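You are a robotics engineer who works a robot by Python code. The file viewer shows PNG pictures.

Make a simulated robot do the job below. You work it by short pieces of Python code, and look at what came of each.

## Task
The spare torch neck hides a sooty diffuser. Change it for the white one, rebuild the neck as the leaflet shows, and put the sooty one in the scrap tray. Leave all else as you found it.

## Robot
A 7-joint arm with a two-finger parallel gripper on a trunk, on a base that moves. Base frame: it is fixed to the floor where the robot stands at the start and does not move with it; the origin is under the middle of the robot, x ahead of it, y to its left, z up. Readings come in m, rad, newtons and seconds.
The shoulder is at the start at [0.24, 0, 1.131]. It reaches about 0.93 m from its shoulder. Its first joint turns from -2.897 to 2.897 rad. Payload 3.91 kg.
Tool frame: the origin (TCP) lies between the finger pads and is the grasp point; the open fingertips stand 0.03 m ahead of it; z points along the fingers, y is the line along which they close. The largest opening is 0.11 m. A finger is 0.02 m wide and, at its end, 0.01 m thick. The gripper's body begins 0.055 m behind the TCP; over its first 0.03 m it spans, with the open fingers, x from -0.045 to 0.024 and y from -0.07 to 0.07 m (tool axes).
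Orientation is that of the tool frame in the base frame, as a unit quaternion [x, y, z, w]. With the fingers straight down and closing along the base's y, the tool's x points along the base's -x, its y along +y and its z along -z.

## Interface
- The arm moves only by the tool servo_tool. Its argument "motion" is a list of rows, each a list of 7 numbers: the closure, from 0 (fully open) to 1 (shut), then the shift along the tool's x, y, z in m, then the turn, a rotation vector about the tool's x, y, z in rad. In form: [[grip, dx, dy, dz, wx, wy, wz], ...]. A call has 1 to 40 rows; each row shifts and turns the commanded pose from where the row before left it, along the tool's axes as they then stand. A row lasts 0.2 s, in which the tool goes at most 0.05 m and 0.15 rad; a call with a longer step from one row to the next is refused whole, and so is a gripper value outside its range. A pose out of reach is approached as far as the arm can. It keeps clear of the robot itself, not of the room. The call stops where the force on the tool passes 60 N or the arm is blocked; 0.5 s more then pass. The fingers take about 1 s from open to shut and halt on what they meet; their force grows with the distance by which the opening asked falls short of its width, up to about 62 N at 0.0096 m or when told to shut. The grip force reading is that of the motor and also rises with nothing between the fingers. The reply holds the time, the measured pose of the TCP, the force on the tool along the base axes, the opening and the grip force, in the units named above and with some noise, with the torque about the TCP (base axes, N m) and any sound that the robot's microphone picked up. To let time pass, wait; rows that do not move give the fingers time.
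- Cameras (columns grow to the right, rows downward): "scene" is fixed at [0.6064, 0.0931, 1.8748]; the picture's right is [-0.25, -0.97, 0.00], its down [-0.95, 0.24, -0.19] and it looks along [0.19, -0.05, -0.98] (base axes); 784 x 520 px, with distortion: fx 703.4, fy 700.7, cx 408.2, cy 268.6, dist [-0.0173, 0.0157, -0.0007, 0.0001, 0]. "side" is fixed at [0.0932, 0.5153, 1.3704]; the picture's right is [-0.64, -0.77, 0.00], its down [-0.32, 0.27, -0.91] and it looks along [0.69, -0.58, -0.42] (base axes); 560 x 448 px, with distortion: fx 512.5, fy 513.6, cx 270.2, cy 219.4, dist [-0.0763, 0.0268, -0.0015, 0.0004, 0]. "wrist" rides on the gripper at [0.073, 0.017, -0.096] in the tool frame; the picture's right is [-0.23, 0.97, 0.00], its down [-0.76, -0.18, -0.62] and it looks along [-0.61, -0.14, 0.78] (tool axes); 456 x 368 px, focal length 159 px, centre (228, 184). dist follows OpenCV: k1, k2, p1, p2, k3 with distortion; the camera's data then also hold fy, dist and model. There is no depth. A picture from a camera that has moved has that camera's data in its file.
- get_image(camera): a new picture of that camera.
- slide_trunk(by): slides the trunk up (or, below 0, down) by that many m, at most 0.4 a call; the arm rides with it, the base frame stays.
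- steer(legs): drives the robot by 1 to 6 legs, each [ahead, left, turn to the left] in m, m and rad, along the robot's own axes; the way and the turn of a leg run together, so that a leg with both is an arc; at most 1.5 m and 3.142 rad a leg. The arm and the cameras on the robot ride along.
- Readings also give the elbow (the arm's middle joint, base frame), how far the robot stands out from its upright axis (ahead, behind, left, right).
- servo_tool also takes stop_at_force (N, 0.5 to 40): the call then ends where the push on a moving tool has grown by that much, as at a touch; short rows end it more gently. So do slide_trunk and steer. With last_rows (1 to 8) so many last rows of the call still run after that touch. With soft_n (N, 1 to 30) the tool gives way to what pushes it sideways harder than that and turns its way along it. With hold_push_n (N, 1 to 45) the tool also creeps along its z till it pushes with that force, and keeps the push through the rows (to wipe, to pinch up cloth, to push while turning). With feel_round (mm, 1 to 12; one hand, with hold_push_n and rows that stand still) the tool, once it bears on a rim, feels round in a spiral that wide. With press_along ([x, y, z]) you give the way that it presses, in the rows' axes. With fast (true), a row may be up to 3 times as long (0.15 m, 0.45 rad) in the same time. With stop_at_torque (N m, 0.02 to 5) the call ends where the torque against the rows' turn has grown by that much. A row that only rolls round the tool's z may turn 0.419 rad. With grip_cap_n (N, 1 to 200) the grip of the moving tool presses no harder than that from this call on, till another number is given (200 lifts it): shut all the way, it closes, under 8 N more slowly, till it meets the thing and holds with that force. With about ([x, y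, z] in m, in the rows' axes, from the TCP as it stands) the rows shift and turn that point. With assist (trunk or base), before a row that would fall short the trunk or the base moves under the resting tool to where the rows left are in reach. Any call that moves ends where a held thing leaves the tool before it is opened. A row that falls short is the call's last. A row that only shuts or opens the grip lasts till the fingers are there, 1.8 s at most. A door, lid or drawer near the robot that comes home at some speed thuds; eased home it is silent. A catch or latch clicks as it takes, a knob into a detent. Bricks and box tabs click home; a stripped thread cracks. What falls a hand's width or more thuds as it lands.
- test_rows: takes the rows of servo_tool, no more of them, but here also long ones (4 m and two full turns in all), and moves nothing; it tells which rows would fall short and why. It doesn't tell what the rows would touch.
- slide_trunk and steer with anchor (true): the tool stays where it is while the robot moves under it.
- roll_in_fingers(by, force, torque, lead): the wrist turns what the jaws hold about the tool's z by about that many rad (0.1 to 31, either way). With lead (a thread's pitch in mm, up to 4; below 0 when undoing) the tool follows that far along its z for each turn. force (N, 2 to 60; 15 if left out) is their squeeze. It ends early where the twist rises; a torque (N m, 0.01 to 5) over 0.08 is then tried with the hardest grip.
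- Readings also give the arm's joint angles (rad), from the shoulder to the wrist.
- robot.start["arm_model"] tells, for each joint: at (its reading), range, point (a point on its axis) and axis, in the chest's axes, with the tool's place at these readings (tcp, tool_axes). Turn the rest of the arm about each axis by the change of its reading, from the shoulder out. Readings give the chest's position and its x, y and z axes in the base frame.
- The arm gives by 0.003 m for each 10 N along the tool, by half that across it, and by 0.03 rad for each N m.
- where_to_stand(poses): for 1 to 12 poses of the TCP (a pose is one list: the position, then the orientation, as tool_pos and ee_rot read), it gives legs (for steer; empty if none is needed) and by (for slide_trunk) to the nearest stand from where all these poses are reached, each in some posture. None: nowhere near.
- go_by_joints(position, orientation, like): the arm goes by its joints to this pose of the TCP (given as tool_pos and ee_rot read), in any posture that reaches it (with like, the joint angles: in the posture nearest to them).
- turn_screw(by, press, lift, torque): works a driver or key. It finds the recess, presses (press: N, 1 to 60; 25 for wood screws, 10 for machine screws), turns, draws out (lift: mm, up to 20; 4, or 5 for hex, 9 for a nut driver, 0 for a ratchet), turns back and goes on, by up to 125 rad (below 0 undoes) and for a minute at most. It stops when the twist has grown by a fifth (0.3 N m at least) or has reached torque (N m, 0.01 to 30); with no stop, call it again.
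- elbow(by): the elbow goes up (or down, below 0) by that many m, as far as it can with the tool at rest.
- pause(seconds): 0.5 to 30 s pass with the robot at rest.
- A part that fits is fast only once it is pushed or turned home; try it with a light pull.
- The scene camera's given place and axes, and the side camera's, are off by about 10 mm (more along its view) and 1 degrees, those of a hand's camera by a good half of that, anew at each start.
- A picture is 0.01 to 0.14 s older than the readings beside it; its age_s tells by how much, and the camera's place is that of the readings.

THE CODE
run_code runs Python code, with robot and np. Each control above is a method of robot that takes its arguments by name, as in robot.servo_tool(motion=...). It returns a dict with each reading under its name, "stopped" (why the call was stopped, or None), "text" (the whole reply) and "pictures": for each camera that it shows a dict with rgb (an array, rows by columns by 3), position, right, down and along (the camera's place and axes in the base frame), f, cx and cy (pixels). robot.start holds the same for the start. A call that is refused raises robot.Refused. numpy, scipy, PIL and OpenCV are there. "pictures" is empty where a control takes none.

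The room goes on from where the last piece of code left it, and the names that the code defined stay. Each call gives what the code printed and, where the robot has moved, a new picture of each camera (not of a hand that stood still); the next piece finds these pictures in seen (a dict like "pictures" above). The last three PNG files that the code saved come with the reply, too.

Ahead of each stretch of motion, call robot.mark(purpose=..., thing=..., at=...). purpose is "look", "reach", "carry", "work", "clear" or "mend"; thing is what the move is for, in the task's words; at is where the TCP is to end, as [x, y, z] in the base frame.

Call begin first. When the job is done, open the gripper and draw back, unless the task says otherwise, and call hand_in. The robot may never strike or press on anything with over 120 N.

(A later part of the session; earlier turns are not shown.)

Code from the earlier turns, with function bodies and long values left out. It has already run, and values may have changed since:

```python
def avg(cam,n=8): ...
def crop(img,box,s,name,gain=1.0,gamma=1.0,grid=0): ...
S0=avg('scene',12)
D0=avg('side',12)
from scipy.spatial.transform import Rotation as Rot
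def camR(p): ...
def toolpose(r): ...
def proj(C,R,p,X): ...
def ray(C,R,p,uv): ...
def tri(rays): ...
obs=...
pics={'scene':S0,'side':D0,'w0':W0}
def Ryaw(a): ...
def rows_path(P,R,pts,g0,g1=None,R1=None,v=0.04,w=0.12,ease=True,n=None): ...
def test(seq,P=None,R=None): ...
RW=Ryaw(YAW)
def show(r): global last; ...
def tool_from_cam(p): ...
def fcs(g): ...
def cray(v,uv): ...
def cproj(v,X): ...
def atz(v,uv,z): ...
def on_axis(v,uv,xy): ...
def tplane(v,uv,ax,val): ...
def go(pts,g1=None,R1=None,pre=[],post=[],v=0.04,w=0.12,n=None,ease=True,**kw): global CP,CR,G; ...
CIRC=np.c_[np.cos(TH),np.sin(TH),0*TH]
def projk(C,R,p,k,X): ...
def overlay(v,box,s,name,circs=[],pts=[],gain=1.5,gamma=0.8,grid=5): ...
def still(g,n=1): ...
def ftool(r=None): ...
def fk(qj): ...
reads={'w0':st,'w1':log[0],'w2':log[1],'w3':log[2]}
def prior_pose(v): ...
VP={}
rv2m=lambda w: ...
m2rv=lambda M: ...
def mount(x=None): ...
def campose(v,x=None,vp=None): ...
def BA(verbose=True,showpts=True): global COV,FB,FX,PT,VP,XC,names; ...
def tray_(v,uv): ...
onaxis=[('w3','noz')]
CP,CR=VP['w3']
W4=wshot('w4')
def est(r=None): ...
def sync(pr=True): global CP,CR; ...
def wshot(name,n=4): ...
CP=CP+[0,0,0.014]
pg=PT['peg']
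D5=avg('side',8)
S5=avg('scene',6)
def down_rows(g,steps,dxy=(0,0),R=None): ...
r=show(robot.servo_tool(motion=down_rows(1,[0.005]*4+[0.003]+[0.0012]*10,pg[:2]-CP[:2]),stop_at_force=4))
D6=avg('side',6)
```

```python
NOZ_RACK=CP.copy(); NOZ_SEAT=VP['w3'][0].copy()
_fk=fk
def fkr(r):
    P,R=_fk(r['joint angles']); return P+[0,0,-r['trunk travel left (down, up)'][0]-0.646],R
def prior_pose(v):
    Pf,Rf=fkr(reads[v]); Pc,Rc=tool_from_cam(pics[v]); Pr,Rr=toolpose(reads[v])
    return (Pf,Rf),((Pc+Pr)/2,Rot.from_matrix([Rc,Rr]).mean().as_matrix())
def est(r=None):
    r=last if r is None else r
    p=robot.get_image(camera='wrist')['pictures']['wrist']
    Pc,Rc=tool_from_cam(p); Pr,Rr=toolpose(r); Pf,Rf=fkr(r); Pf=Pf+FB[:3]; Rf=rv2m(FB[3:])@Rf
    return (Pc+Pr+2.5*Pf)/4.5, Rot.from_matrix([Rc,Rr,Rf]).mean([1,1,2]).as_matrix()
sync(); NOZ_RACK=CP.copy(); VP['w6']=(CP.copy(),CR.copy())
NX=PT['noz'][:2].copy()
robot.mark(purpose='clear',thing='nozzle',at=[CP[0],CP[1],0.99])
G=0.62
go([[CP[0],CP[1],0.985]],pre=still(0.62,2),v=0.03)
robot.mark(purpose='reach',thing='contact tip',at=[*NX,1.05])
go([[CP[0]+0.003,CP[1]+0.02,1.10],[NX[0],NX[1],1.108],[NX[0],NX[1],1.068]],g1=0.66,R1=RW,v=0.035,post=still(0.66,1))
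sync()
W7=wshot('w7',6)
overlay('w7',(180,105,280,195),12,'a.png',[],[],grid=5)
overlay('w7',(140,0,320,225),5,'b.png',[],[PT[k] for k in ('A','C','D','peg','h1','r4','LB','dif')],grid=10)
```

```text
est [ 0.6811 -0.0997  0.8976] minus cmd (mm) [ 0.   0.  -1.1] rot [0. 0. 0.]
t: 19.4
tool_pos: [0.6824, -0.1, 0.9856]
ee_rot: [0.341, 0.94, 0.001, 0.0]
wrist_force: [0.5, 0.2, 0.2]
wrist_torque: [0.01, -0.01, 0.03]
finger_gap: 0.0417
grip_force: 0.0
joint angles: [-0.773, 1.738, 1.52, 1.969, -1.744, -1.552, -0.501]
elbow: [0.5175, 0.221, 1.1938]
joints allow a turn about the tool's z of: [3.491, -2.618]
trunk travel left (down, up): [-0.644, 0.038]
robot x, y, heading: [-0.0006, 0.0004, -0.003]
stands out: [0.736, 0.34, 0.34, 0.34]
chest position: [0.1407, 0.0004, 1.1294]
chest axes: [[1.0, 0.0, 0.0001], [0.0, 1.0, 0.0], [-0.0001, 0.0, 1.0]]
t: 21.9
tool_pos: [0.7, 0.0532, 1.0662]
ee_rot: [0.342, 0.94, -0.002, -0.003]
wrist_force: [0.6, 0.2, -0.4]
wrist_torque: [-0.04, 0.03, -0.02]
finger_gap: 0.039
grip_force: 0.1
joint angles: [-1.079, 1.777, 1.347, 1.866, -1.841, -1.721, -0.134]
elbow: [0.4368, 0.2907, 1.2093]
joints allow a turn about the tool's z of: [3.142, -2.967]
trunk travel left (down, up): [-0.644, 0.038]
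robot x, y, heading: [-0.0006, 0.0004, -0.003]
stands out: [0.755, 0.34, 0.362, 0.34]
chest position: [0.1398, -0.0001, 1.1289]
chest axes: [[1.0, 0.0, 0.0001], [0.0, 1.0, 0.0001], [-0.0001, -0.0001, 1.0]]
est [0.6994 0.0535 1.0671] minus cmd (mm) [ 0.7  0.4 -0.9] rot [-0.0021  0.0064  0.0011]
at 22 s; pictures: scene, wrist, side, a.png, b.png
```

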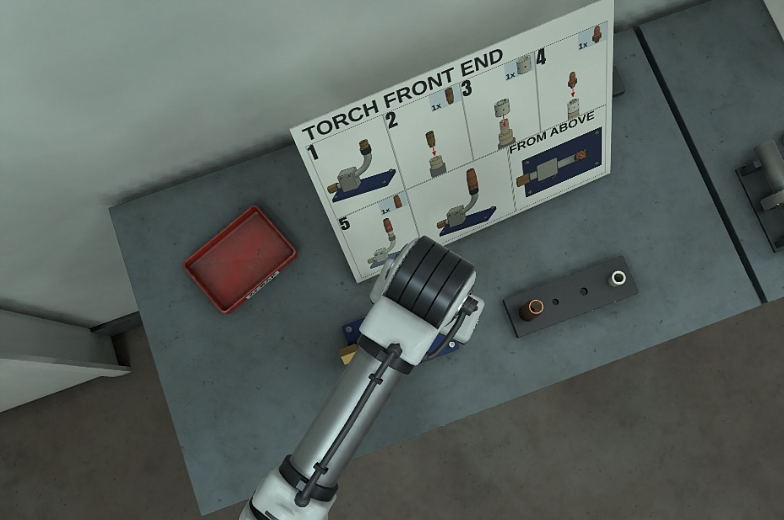

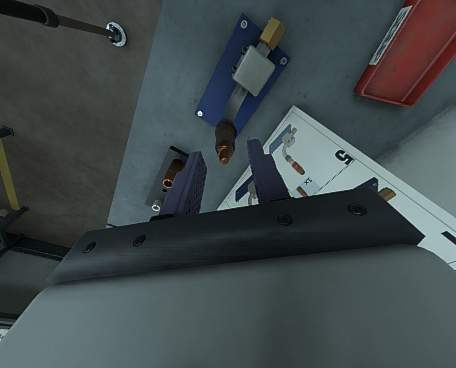

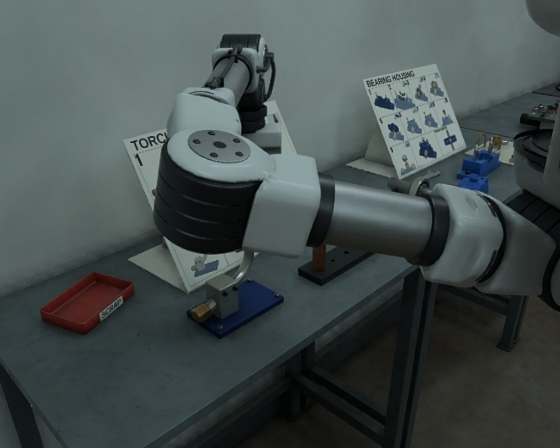

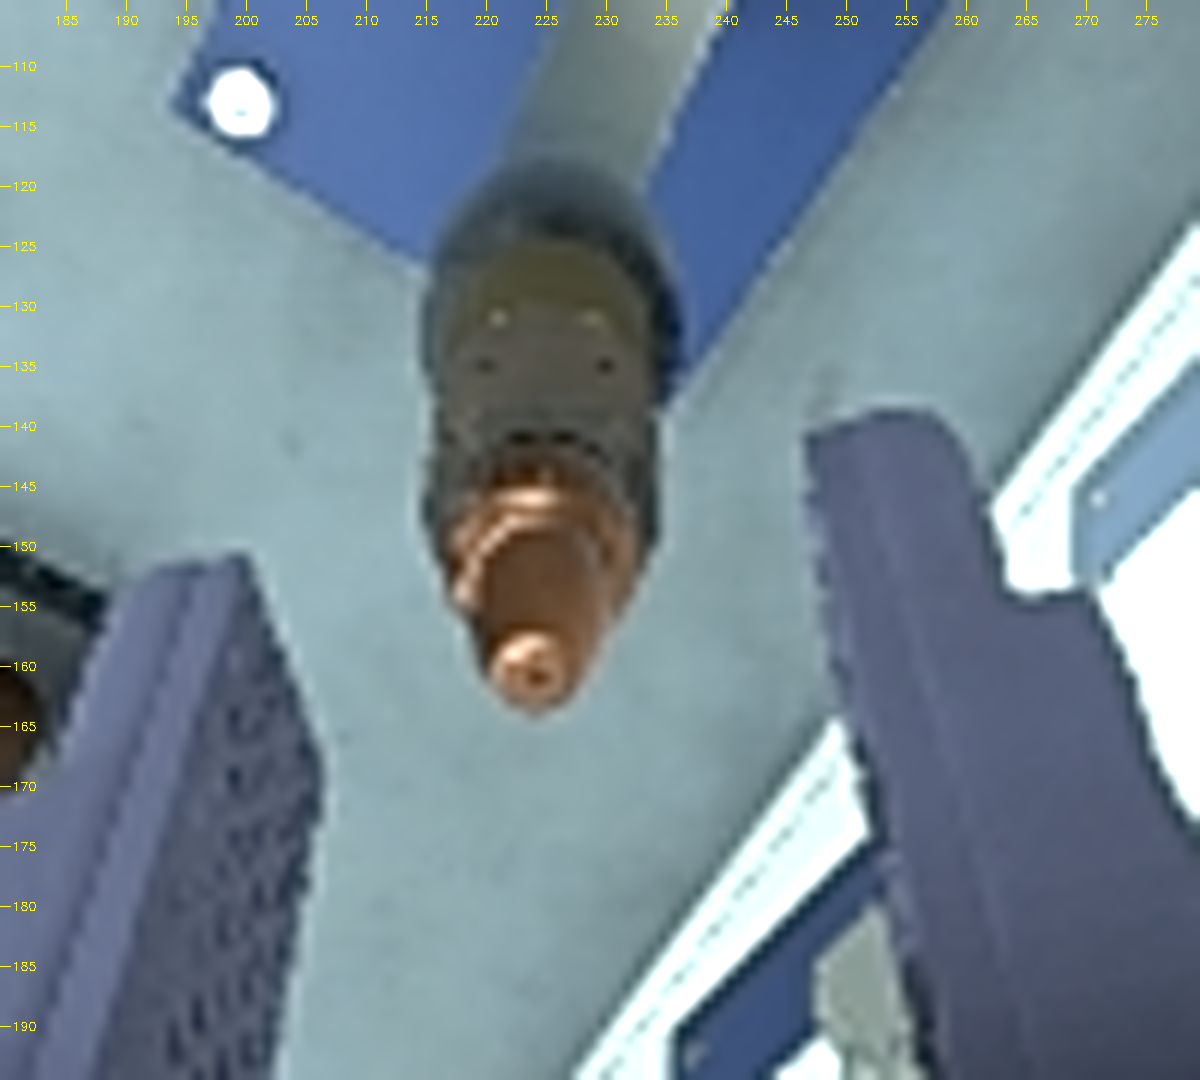

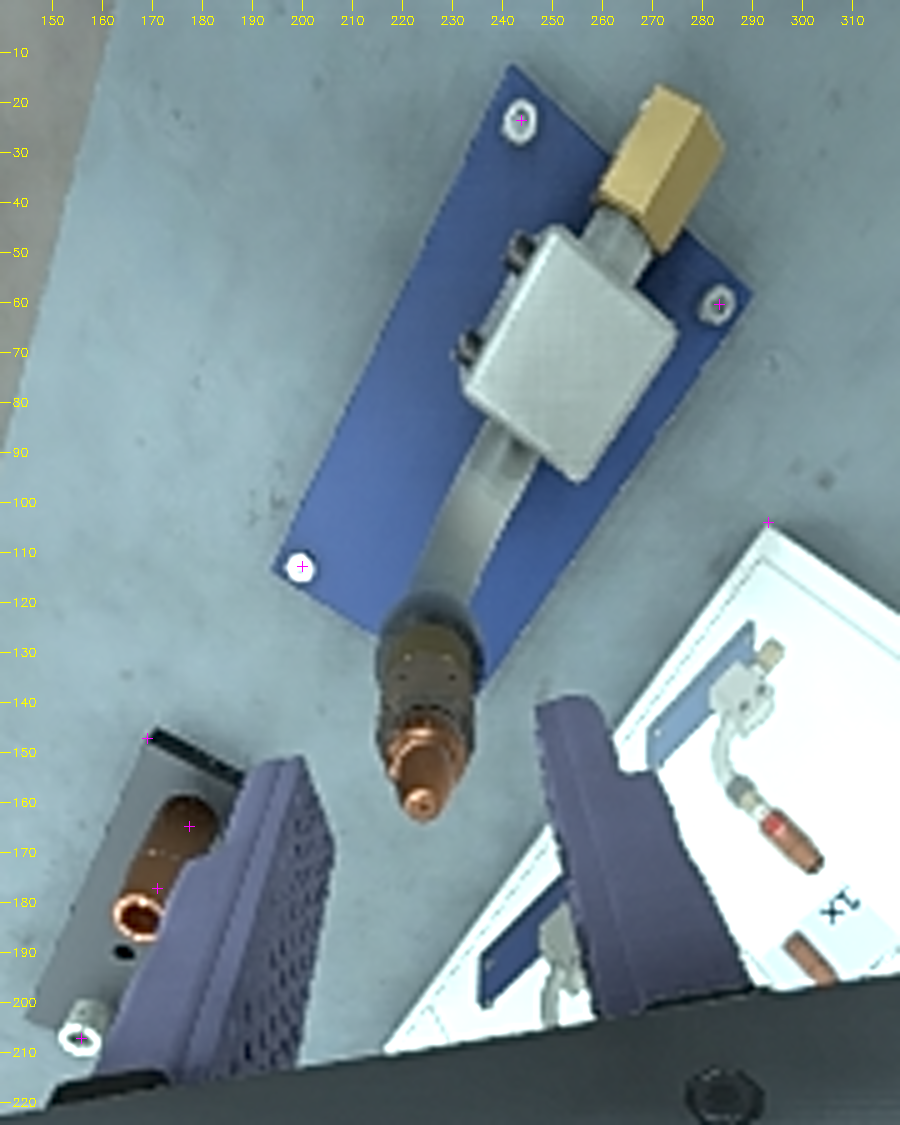

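```python
def blob(v,uv,r=4.5,bright=True,it=3):
    """centroid of the grey/bright (or dark) blob near uv"""
    im=pics[v]['rgb']; g=im[...,0] if bright else -im.mean(2); u=np.array(uv,float)
    for _ in range(it):
        x0,y0=int(round(u[0]))-8,int(round(u[1]))-8; a=g[y0:y0+17,x0:x0+17]; Y,X=np.mgrid[y0:y0+17,x0:x0+17]
        d=np.hypot(X-u[0],Y-u[1]); m=d<=r; bg=np.median(a[(d>r)&(d<r+1.5)]); hi=bg+0.6*(a[m].max()-bg)
        w=np.clip((a-bg)/(hi-bg+1e-6)-0.15,0,0.85)*m; u=np.array([(w*X).sum(),(w*Y).sum()])/w.sum()
    return tuple(np.round(u,2).tolist())
def auto(v,ks):
    o=obs.setdefault(v,{})
    for k in ks:
        u=cproj(v,PT[k])[0]; C,_=campose(v); dd=np.linalg.norm(PT[k]-C)
        o[k]=blob(v,u,r=(0.005*159/dd*(1.6 if k=='D' else 1.2)+1.2),bright=k in 'ABCD'); print(v,k,o[k],(np.array(o[k])-u).round(2))
for v in('w1','w2','w3'): print(obs[v]); auto(v,'ACD')
auto('w7','ACD')
obs['w7'].update(tip=(224.1,160.7),dif=(155.6,207.4),r4=(169.0,147.3))
obs['w2']['tip']=(224.2,172.8); obs['w1']['tip']=(226.9,131.8); obs['scene']['tip']=(425.4,313.3)
obs['w6']=dict(r4=(210.6,110.3),r1=(270.0,149.0))
verticals=[('noz','tip')]
BA(showpts=['noz','tip','h1','h2','peg','dif'])
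NX=PT['tip'][:2].copy()
c=lambda z:[NX[0],NX[1],z]
overlay('w7',(205,115,245,170),20,'a.png',[(c(1.044),0.004),(c(1.028),0.005),(c(1.020),0.010),(c(0.9775),0.0123)],[PT['tip']],grid=5)
crop(W7['rgb'],(205,115,245,170),20,'b.png',2.0,0.8,5)
crop(S5['rgb'],(410,303,440,333),28,'c.png',1.3,0.9,5)
```

```text
{'noz': (227.1, 133.3), 'D': (241.1, 24.4), 'A': (275.8, 55.5), 'C': (203.5, 103.3), 'peg': (183.1, 151.7), 'r4': (176.0, 136.0), 'r1': (199.3, 148.3), 'r3': (152.3, 189.0), 'LB': (286, 94.5)}
w1 A (275.67, 55.42) [-0.05 -0.28]
w1 C (203.51, 103.16) [-0.14 -0.01]
w1 D (241.01, 24.44) [-0.22 -0.11]
{'noz': (224.3, 176.2), 'D': (243.0, 22.7), 'A': (284.9, 61.0), 'C': (197.8, 116.7), 'peg': (175.2, 169.8), 'r4': (166.3, 152.0), 'LB': (295.0, 106.0)}
w2 A (284.95, 61.0) [-0.12 -0.08]
w2 C (197.83, 116.68) [-0.06  0.07]
w2 D (242.89, 23.0) [-0.07  0.3 ]
{'D': (247.6, 13.4), 'A': (295.9, 59.8), 'C': (194.8, 121.8), 'peg': (170.1, 179.6), 'h1': (163.4, 192.1), 'h2': (156.8, 205.1), 'r4': (160.0, 160.0), 'LB': (305, 111)}
w3 A (295.84, 59.78) [0.08 0.01]
w3 C (194.64, 121.96) [-0.16  0.12]
w3 D (247.53, 13.45) [-0.24 -0.03]
w7 A (283.14, 60.54) [-0.33  0.21]
w7 C (199.48, 113.13) [-0.45  0.37]
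w7 D (243.48, 23.91) [-0.34  0.35]
cost 33.3 finger [-0.0003  0.0011  0.0002] fkbias [-0.0013 -0.0009 -0.0008  0.      0.0016 -0.0002]
mount [ 0.0011  0.0056  0.0039  0.0002  0.0066 -0.002 ] [0.0003 0.0007 0.0013 0.0019 0.0015 0.0021]
dif [ 0.6935 -0.2382  0.8847] [0.0007 0.0008 0.0016]
h1 [ 0.6856 -0.1446  0.8644] [0.0006 0.0007 0.0015]
h2 [ 0.6893 -0.1893  0.8644] [0.0006 0.0008 0.0015]
noz [0.6988 0.0529 1.0502] [0.0006 0.0006 0.0015]
peg [ 0.6818 -0.0996  0.8718] [0.0005 0.0007 0.0016]
tip [0.6988 0.0529 1.045 ] [0.0006 0.0006 0.0016]
w7 [0.6996 0.0537 1.0667] [-0.0017  0.0065  0.001 ]
w6 [ 0.6812 -0.1     0.8973] [0.0014 0.0006 0.0016]
[('scene', 'LB', [-1.1, 0.0]), ('w0', 'r4', [0.7, -0.2]), ('w1', 'r4', [-0.2, -0.6]), ('w3', 'LB', [-0.6, 0.0])]
at 22 s; pictures: a.png, b.png, c.png
```

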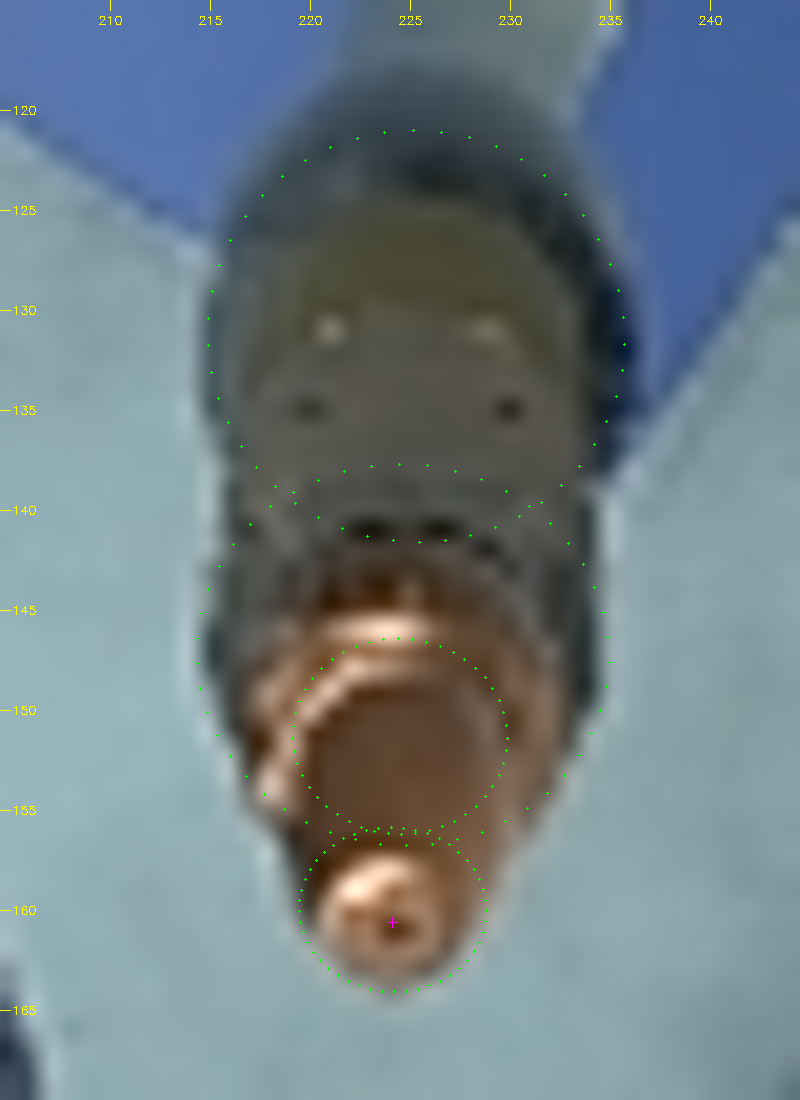

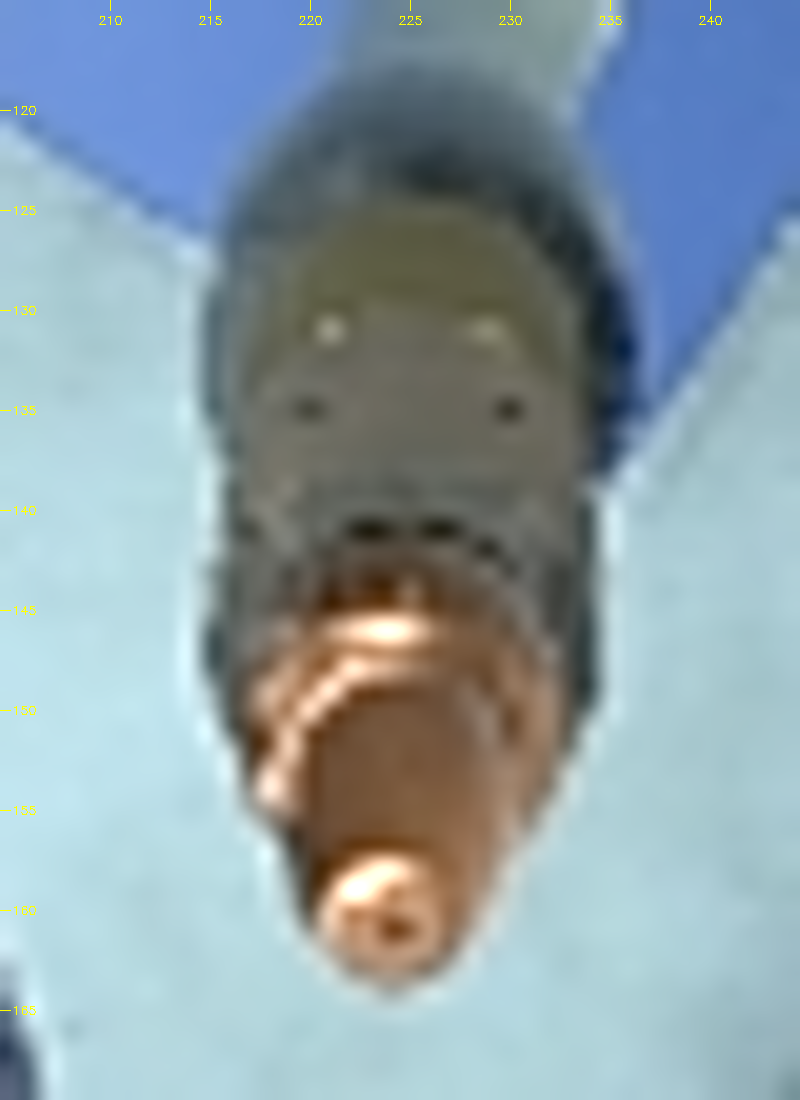

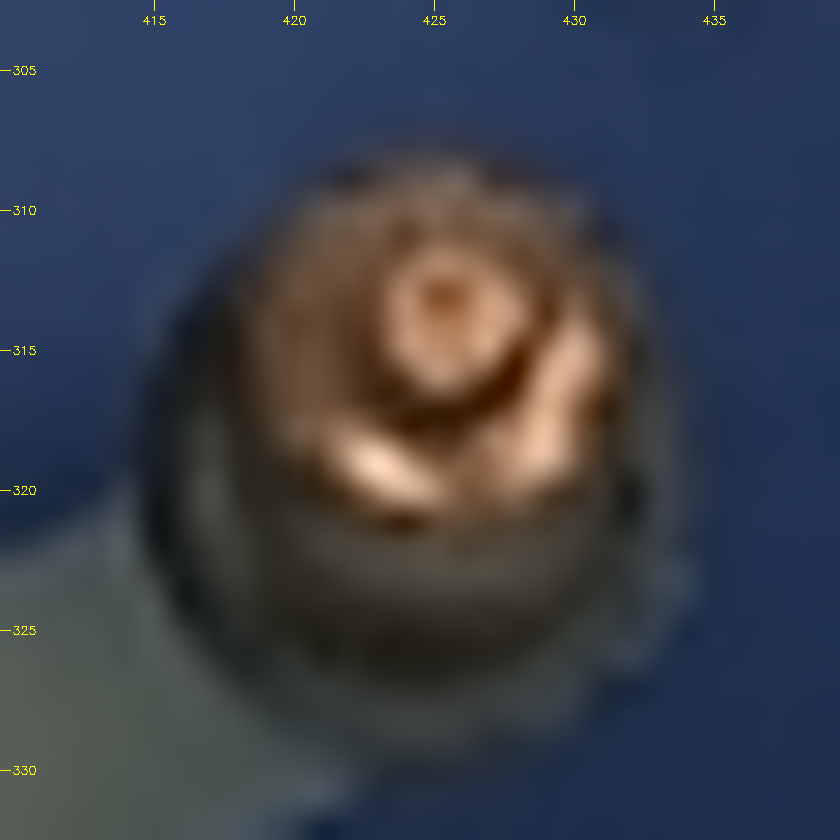

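```python
from scipy.optimize import brentq
def near_z(v,xy,r_,row): return brentq(lambda z: cproj(v,np.array([*xy,z])+r_*CIRC)[:,1].min()-row,0.8,1.1)
def width(v,xy,r_,z): u=cproj(v,np.array([*xy,z])+r_*CIRC); return u[:,0].min().round(1),u[:,0].max().round(1)
for nm,r_,row in [('brass base',0.0097,124.4),('dif bottom',0.0097,129.7),('dif top',0.0097,138.5),('collar base',0.0077,142.3),('collar top',0.0077,145.7),('shank base',0.0045,148.6)]:
    z=near_z('w7',NX,r_,row); print(nm,round(z,4),width('w7',NX,r_,z))
im=W7['rgb']
for row in (146,150,152,156): print(row,(im[row,212:238,0]-im[row,212:238,2]).round().astype(int))
print(im[122:166,224].round().astype(int).T)
crop(S0['rgb'],(560,15,612,125),10,'a.png',1.2,0.9)
crop(D0['rgb'],(255,105,292,175),14,'b.png',1.5,0.9)
```

```text
brass base 0.9811 (np.float64(216.9), np.float64(233.6))
dif bottom 0.998 (np.float64(216.1), np.float64(234.0))
dif top 1.0211 (np.float64(214.6), np.float64(234.7))
collar base 1.0251 (np.float64(216.4), np.float64(232.7))
collar top 1.0323 (np.float64(216.0), np.float64(232.9))
shank base 1.0314 (np.float64(219.5), np.float64(229.3))
146 [-26 -26 -20 -10  -3   2   9  19  27  35  42  48  49  43  35  29  24  21  16   9   4  -1  -8 -17 -23 -24]
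150 [-28 -28 -25 -16  -1  18  35  42  41  35  30  28  27  26  25  23  20  21  26  29  23   7  -9 -19 -23 -23]
152 [-27 -27 -27 -23  -9  13  32  38  32  26  26  26  27  27  27  26  24  22  25  28  20   1 -15 -22 -23 -23]
156 [-26 -26 -26 -26 -23 -15  -2  12  19  25  28  31  33  34  33  34  33  29  19   6 -10 -20 -23 -23 -23 -23]
[[ 23  22  27  35  35  35  36  35  42  43  42  44  43  44  42  40  38  33  38  19  32  30  30  64 173  95  98  46  47  48  50  50  50  50  50  59
  162 101  84  51  82  79  72  87]
 [ 30  27  31  37  35  35  36  35  41  42  41  44  42  43  41  40  39  34  39  17  28  22  16  42 146  68  75  28  31  33  35  34  34  34  31  36
  132  70  56  26  60  66  74 101]
 [ 33  28  29  30  25  24  24  23  31  35  36  38  36  37  36  35  35  31  35  12  22  14   5  26 124  47  59  15  20  21  23  22  21  20  16  18
  110  47  36  10  44  54  70 103]]
at 22 s; pictures: a.png, b.png
```

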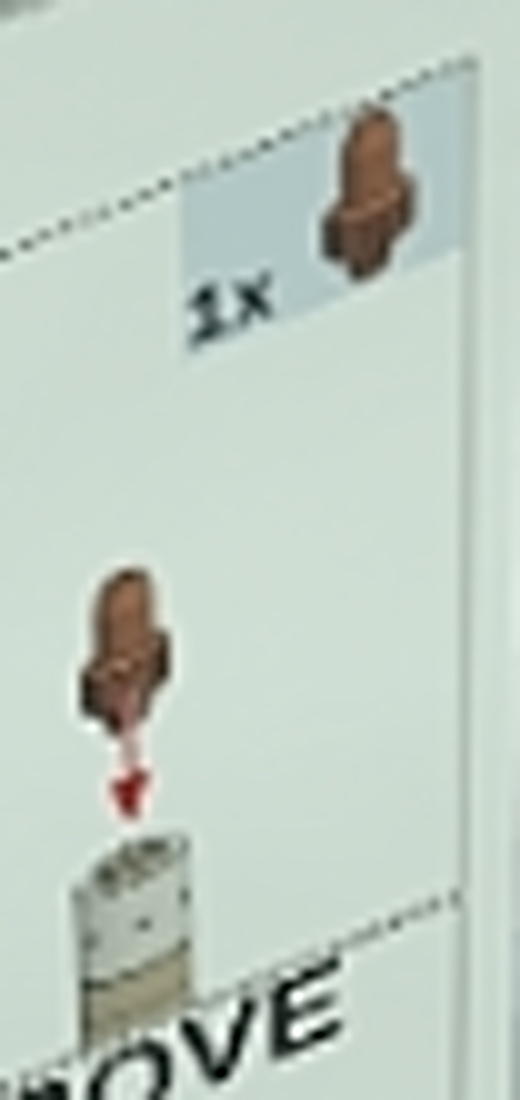

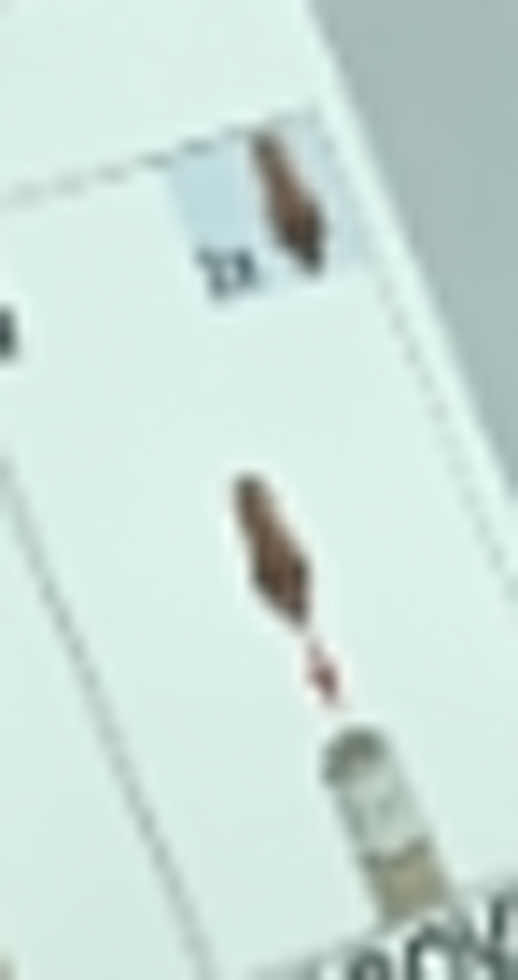

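```python
CP,CR=VP['w7']; CP=CP.copy()
RT=Ryaw(np.radians(-25))
robot.mark(purpose='reach',thing='contact tip',at=[*NX,1.0535])
go([[*NX,1.0535]],g1=0.77,R1=RT,n=4,post=still(0.77,1))
sync()
W8=wshot('w8',6); auto('w8','ACD')
overlay('w8',(195,115,260,185),16,'a.png',[(c(1.0235),0.008),(c(1.031),0.008),(c(1.021),0.0097)],[PT['tip']],grid=5)
crop(W8['rgb'],(195,115,260,185),16,'b.png',2.0,0.8,5)
```

```text
t: 23.1
tool_pos: [0.6978, 0.0517, 1.0552]
ee_rot: [0.214, 0.977, 0.003, 0.001]
wrist_force: [0.4, -0.4, 0.4]
wrist_torque: [0.02, 0.01, 0.01]
finger_gap: 0.0246
grip_force: 0.0
joint angles: [-1.086, 1.777, 1.377, 1.892, -1.824, -1.686, -0.41]
elbow: [0.4342, 0.2939, 1.2066]
joints allow a turn about the tool's z of: [3.316, -2.618]
trunk travel left (down, up): [-0.644, 0.038]
robot x, y, heading: [-0.0006, 0.0004, -0.003]
stands out: [0.749, 0.34, 0.364, 0.34]
chest position: [0.1399, -0.0001, 1.1289]
chest axes: [[1.0, 0.0, 0.0], [0.0, 1.0, 0.0], [0.0, 0.0, 1.0]]
est [0.6977 0.0513 1.0541] minus cmd (mm) [-1.1 -1.6  0.6] rot [ 0.0048 -0.0024  0.0053]
w8 A (291.61, 80.46) [-0.18 -0.21]
w8 C (197.77, 106.93) [-0.16  0.26]
w8 D (264.4, 31.9) [-0.29 -0.46]
at 23 s; pictures: scene, wrist, side, a.png, b.png
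```

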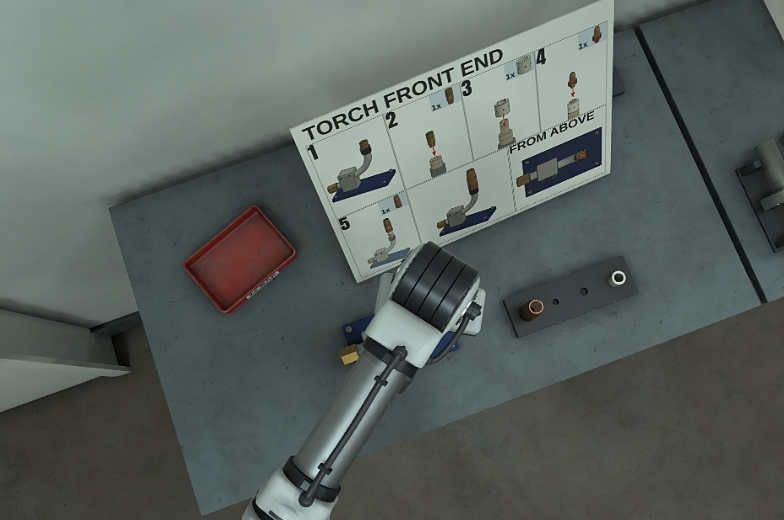

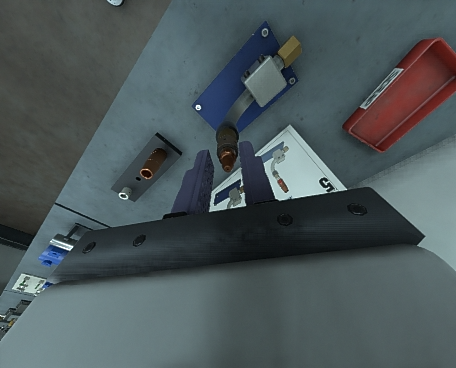

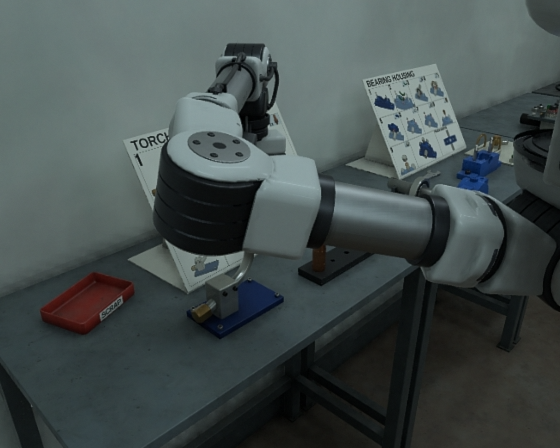

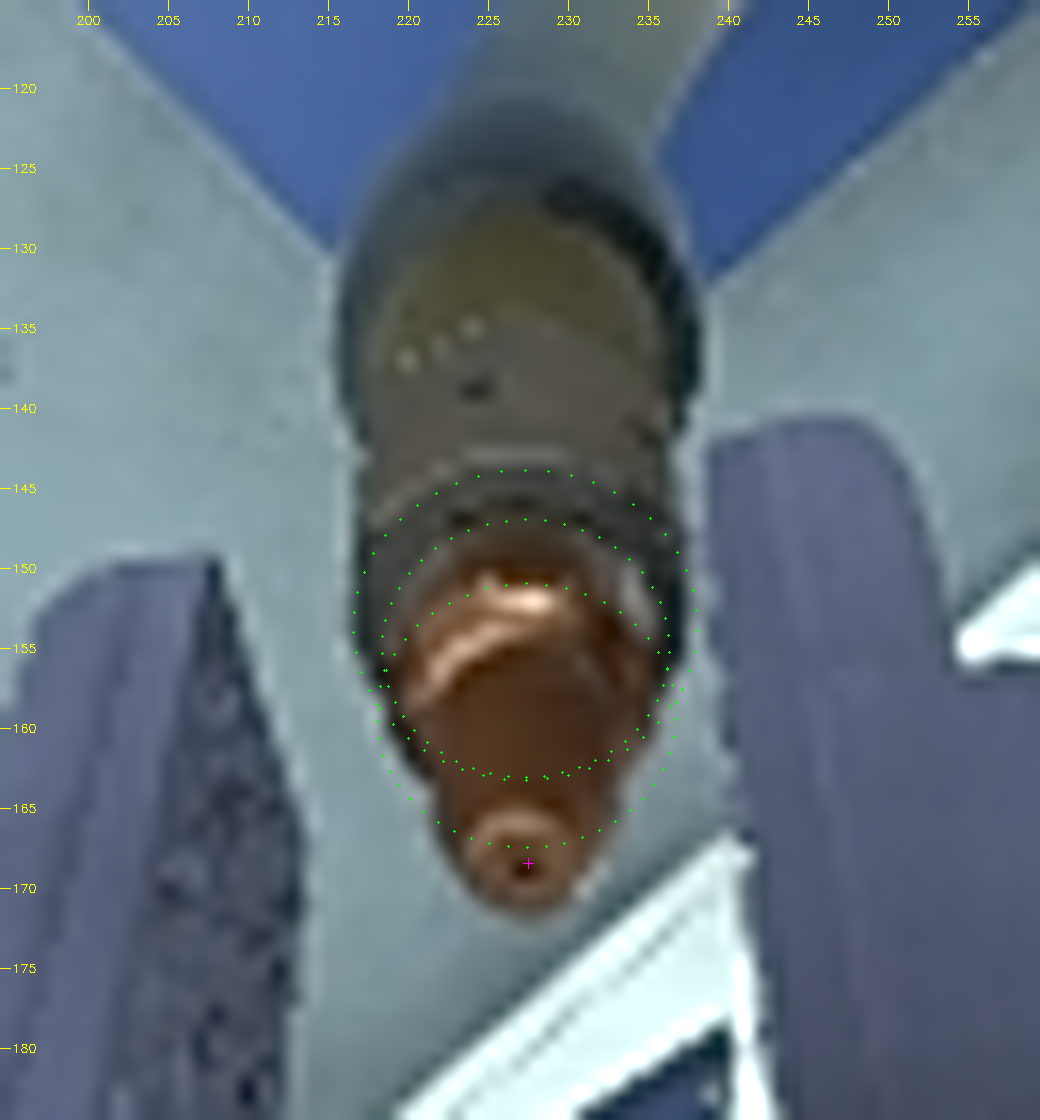

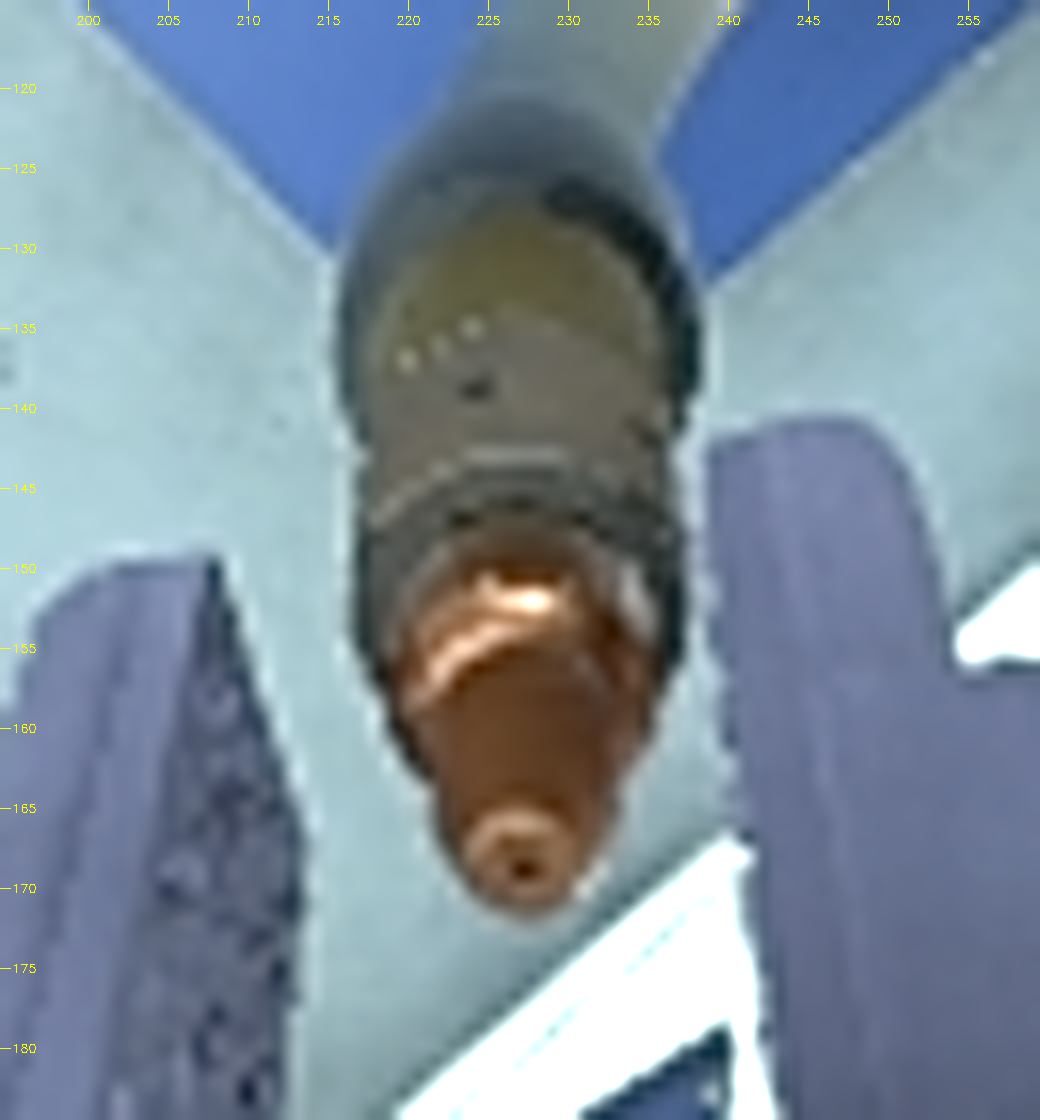

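```python
obs['w8']['tip']=(227.2,168.6)
BA(showpts=['tip'])
NX=PT['tip'][:2].copy()
P,Rt=VP['w8']; print('tip in tool',Rt.T@(PT['tip']-P))
for nm,r_,row in [('dif bottom',0.0097,133.8),('dif top',0.0097,143.2),('collar base',0.007,147.5),('collar top',0.007,151.5)]:
    z=near_z('w8',NX,r_,row); print(nm,round(z,4),width('w8',NX,r_,z))
# the command persists between calls: keep a filtered estimate of it
Cc=np.array([0.6979,0.0523,1.0548]); Rc_=rv2m([0.0017,-0.0065,-0.001])@RT
CP=Cc+0.4*(P-Cc); CR=rv2m(0.4*m2rv(Rt@Rc_.T))@Rc_
def sync(K=0.35,Kz=None,meas=None):
    global CP,CR
    P,Rt=est() if meas is None else meas; d=P-CP; w=m2rv(Rt@CR.T)
    print('est',P,'minus cmd (mm)',(d*1000).round(1),'rot',w)
    CP=CP+d*np.array([K,K,K if Kz is None else Kz]); CR=rv2m(K*w)@CR; return P,Rt
robot.mark(purpose='reach',thing='contact tip',at=[*NX,1.053])
go([[*NX,1.053]],g1=0.81,R1=RT,n=1,post=still(1.0,4),grip_cap_n=25)
sync(); print(ftool())
W9=wshot('w9',4); auto('w9','ACD')
overlay('w9',(195,115,260,185),16,'a.png',[(c(1.021),0.0097)],[PT['tip']],grid=5,gain=2)
```

```text
cost 37.1 finger [-0.0003  0.0011  0.0002] fkbias [-0.0013 -0.001  -0.0007  0.0002  0.0014 -0.0003]
mount [ 0.0011  0.0055  0.0041  0.0001  0.0064 -0.0023] [0.0003 0.0007 0.0013 0.0018 0.0015 0.002 ]
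tip [0.6988 0.0527 1.045 ] [0.0005 0.0005 0.0015]
w6 [ 0.6812 -0.1001  0.8974] [0.0015 0.0005 0.0015]
w8 [0.6979 0.0513 1.054 ] [ 0.0045 -0.0034  0.2668]
[('scene', 'LB', [-1.1, 0.0]), ('w0', 'r4', [0.7, -0.2]), ('w1', 'r4', [-0.2, -0.6]), ('w3', 'LB', [-0.6, 0.0])]
tip in tool [-0.0002  0.0016  0.009 ]
dif bottom 0.9977 (np.float64(217.4), np.float64(236.5))
dif top 1.0195 (np.float64(216.4), np.float64(237.7))
collar base 1.0224 (np.float64(219.2), np.float64(234.9))
collar top 1.0299 (np.float64(218.9), np.float64(235.3))
t: 24.8
tool_pos: [0.6992, 0.0531, 1.0534]
ee_rot: [0.215, 0.977, 0.001, 0.002]
wrist_force: [1.1, 2.1, 0.1]
mean force: [0.65, 2.44, 0.15]
wrist_torque: [0.1, 0.02, -0.01]
finger_gap: 0.0138
grip_force: 20.9
joint angles: [-1.086, 1.772, 1.377, 1.888, -1.82, -1.686, -0.401]
elbow: [0.4374, 0.2958, 1.2095]
joints allow a turn about the tool's z of: [3.316, -2.618]
trunk travel left (down, up): [-0.644, 0.038]
robot x, y, heading: [-0.0006, 0.0004, -0.003]
stands out: [0.75, 0.34, 0.365, 0.34]
chest position: [0.1399, 0.0001, 1.1289]
chest axes: [[1.0, 0.0, 0.0], [0.0, 1.0, -0.0002], [0.0, 0.0002, 1.0]]
est [0.699  0.0528 1.0528] minus cmd (mm) [ 0.2  0.1 -0.2] rot [ 0.0013 -0.0027  0.0012]
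(array([-0.1172,  2.368 , -0.0929]), array([-0.0823,  0.0601,  0.0105]))
w9 A (291.66, 80.66) [0.54 0.6 ]
w9 C (197.09, 107.19) [0.28 0.49]
w9 D (264.2, 31.91) [0.74 0.53]
at 25 s; pictures: scene, wrist, side, a.png
```

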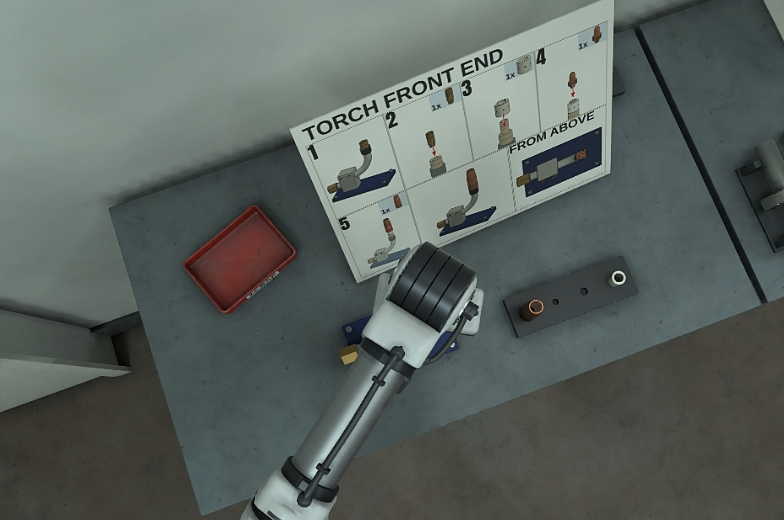

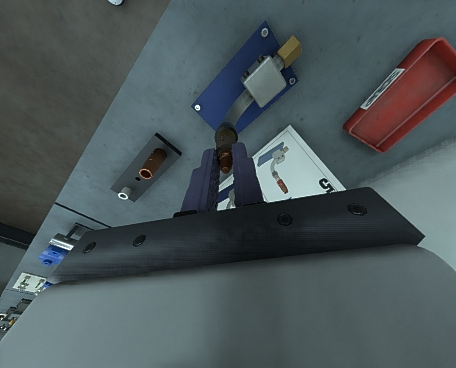

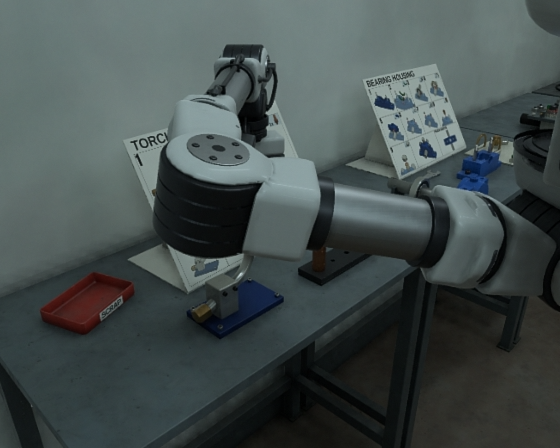

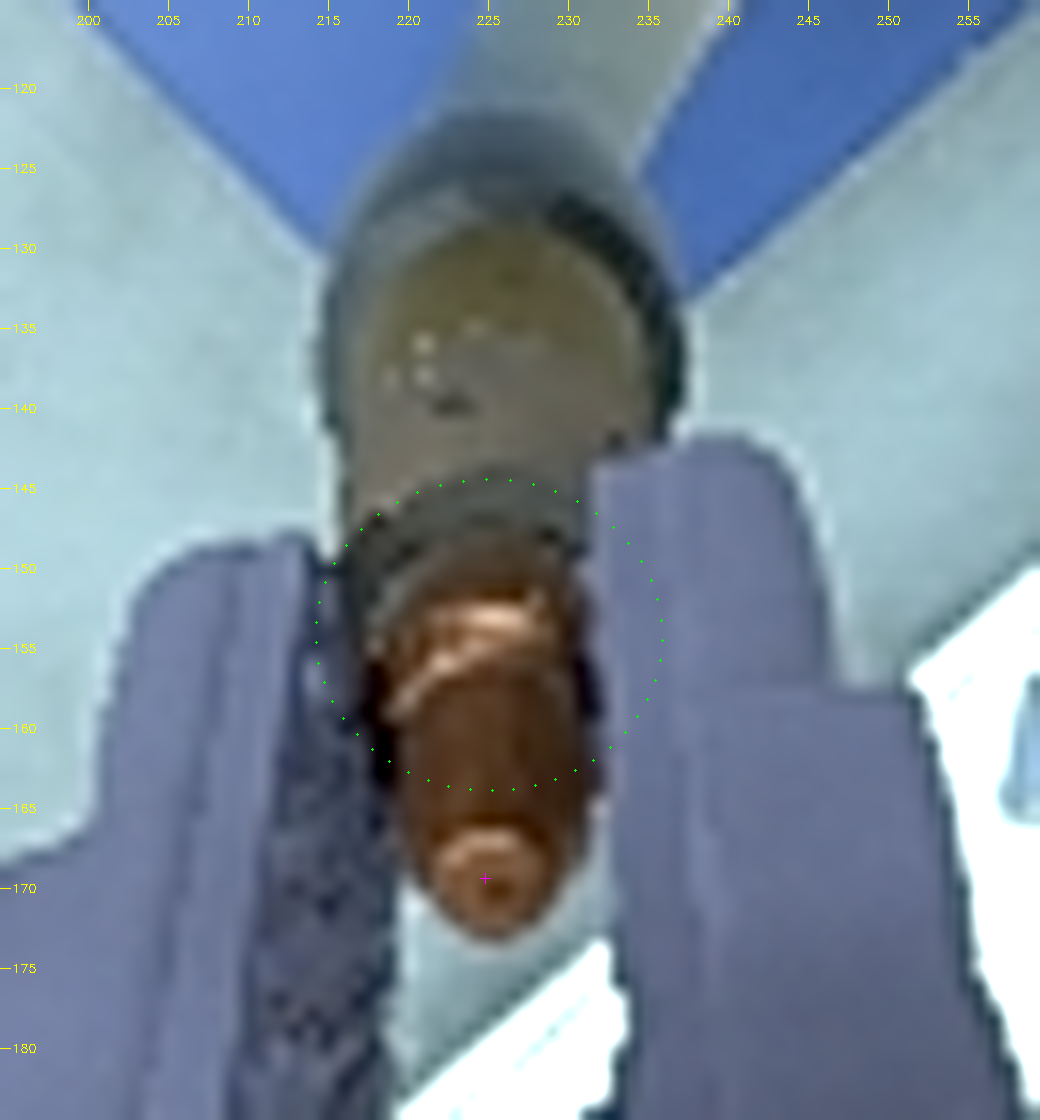

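```python
obs['w9']['tip']=(225.4,169.9); onaxis.append(('w9','tip'))
BA(showpts=['tip']); NX=PT['tip'][:2].copy(); TIP_SEAT=VP['w9'][0].copy(); CP9,CR9=CP.copy(),CR.copy()
robot.mark(purpose='work',thing='contact tip',at=[*NX,1.054])
r=show(robot.roll_in_fingers(by=-6.28,force=25,torque=0.5,lead=-1.25))
print({k:v for k,v in r.items() if k not in('text','pictures')})
P,Rt=est(); print(P,m2rv(Rt@RT.T))
W10=wshot('w10',4); auto('w10','ACD')
overlay('w10',(195,115,260,185),16,'a.png',[(c(1.020),0.0097)],[PT['tip']],grid=5,gain=2)
```

```text
cost 40.2 finger [-0.0003  0.0012  0.0002] fkbias [-0.0014 -0.001  -0.0007  0.0002  0.0014 -0.0002]
mount [ 0.0011  0.0056  0.0039  0.0004  0.0064 -0.0019] [0.0003 0.0007 0.0013 0.0018 0.0015 0.0019]
tip [0.6988 0.0527 1.045 ] [0.0005 0.0005 0.0014]
w8 [0.6979 0.0514 1.054 ] [ 0.0045 -0.0035  0.2667]
w9 [0.6984 0.0528 1.0527] [ 0.0007 -0.0023  0.2634]
[('scene', 'LB', [-1.0, 0.0]), ('side', 'LT', [-0.6, -0.1]), ('w0', 'r4', [0.7, -0.2]), ('w1', 'r4', [-0.3, -0.6]), ('w3', 'LB', [-0.6, 0.0])]
t: 58.2
tool_pos: [0.6999, 0.0532, 1.0537]
ee_rot: [0.22, 0.976, 0.001, 0.003]
wrist_force: [0.0, -1.1, -1.0]
mean force: [-0.21, 0.12, 0.03]
wrist_torque: [-0.03, 0.02, 0.03]
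finger_gap: 0.0225
grip_force: 0.0
joint angles: [-1.0, 1.475, 1.166, 1.894, -1.602, -1.981, -0.436]
elbow: [0.4632, 0.2847, 1.1147]
trunk travel left (down, up): [-0.649, 0.034]
robot x, y, heading: [-0.0006, 0.0004, -0.003]
stands out: [0.75, 0.34, 0.361, 0.34]
chest position: [0.1394, 0.0007, 1.1346]
chest axes: [[1.0, 0.0, 0.0], [0.0, 1.0, 0.0], [0.0, 0.0, 1.0]]
fingers rolled: -6.283
strokes: 4
{'stopped': None, 't': 58.2, 'tool_pos': [0.6999, 0.0532, 1.0537], 'ee_rot': [0.22, 0.976, 0.001, 0.003], 'wrist_force': [0.0, -1.1, -1.0], 'mean force': [-0.21, 0.12, 0.03], 'wrist_torque': [-0.03, 0.02, 0.03], 'finger_gap': 0.0225, 'grip_force': 0.0, 'joint angles': [-1.0, 1.475, 1.166, 1.894, -1.602, -1.981, -0.436], 'elbow': [0.4632, 0.2847, 1.1147], 'trunk travel left (down, up)': [-0.649, 0.034], 'robot x, y, heading': [-0.0006, 0.0004, -0.003], 'stands out': [0.75, 0.34, 0.361, 0.34], 'chest position': [0.1394, 0.0007, 1.1346], 'chest axes': [[1.0, 0.0, 0.0], [0.0, 1.0, 0.0], [0.0, 0.0, 1.0]], 'fingers rolled': -6.283, 'strokes': 4}
[0.6992 0.0527 1.0537] [ 0.0004 -0.0054 -0.0078]
w10 A (291.16, 78.97) [0.24 0.2 ]
w10 C (196.99, 106.54) [0.23 0.1 ]
w10 D (263.03, 30.49) [0.24 0.27]
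at 58 s; pictures: scene, wrist, side, a.png
```

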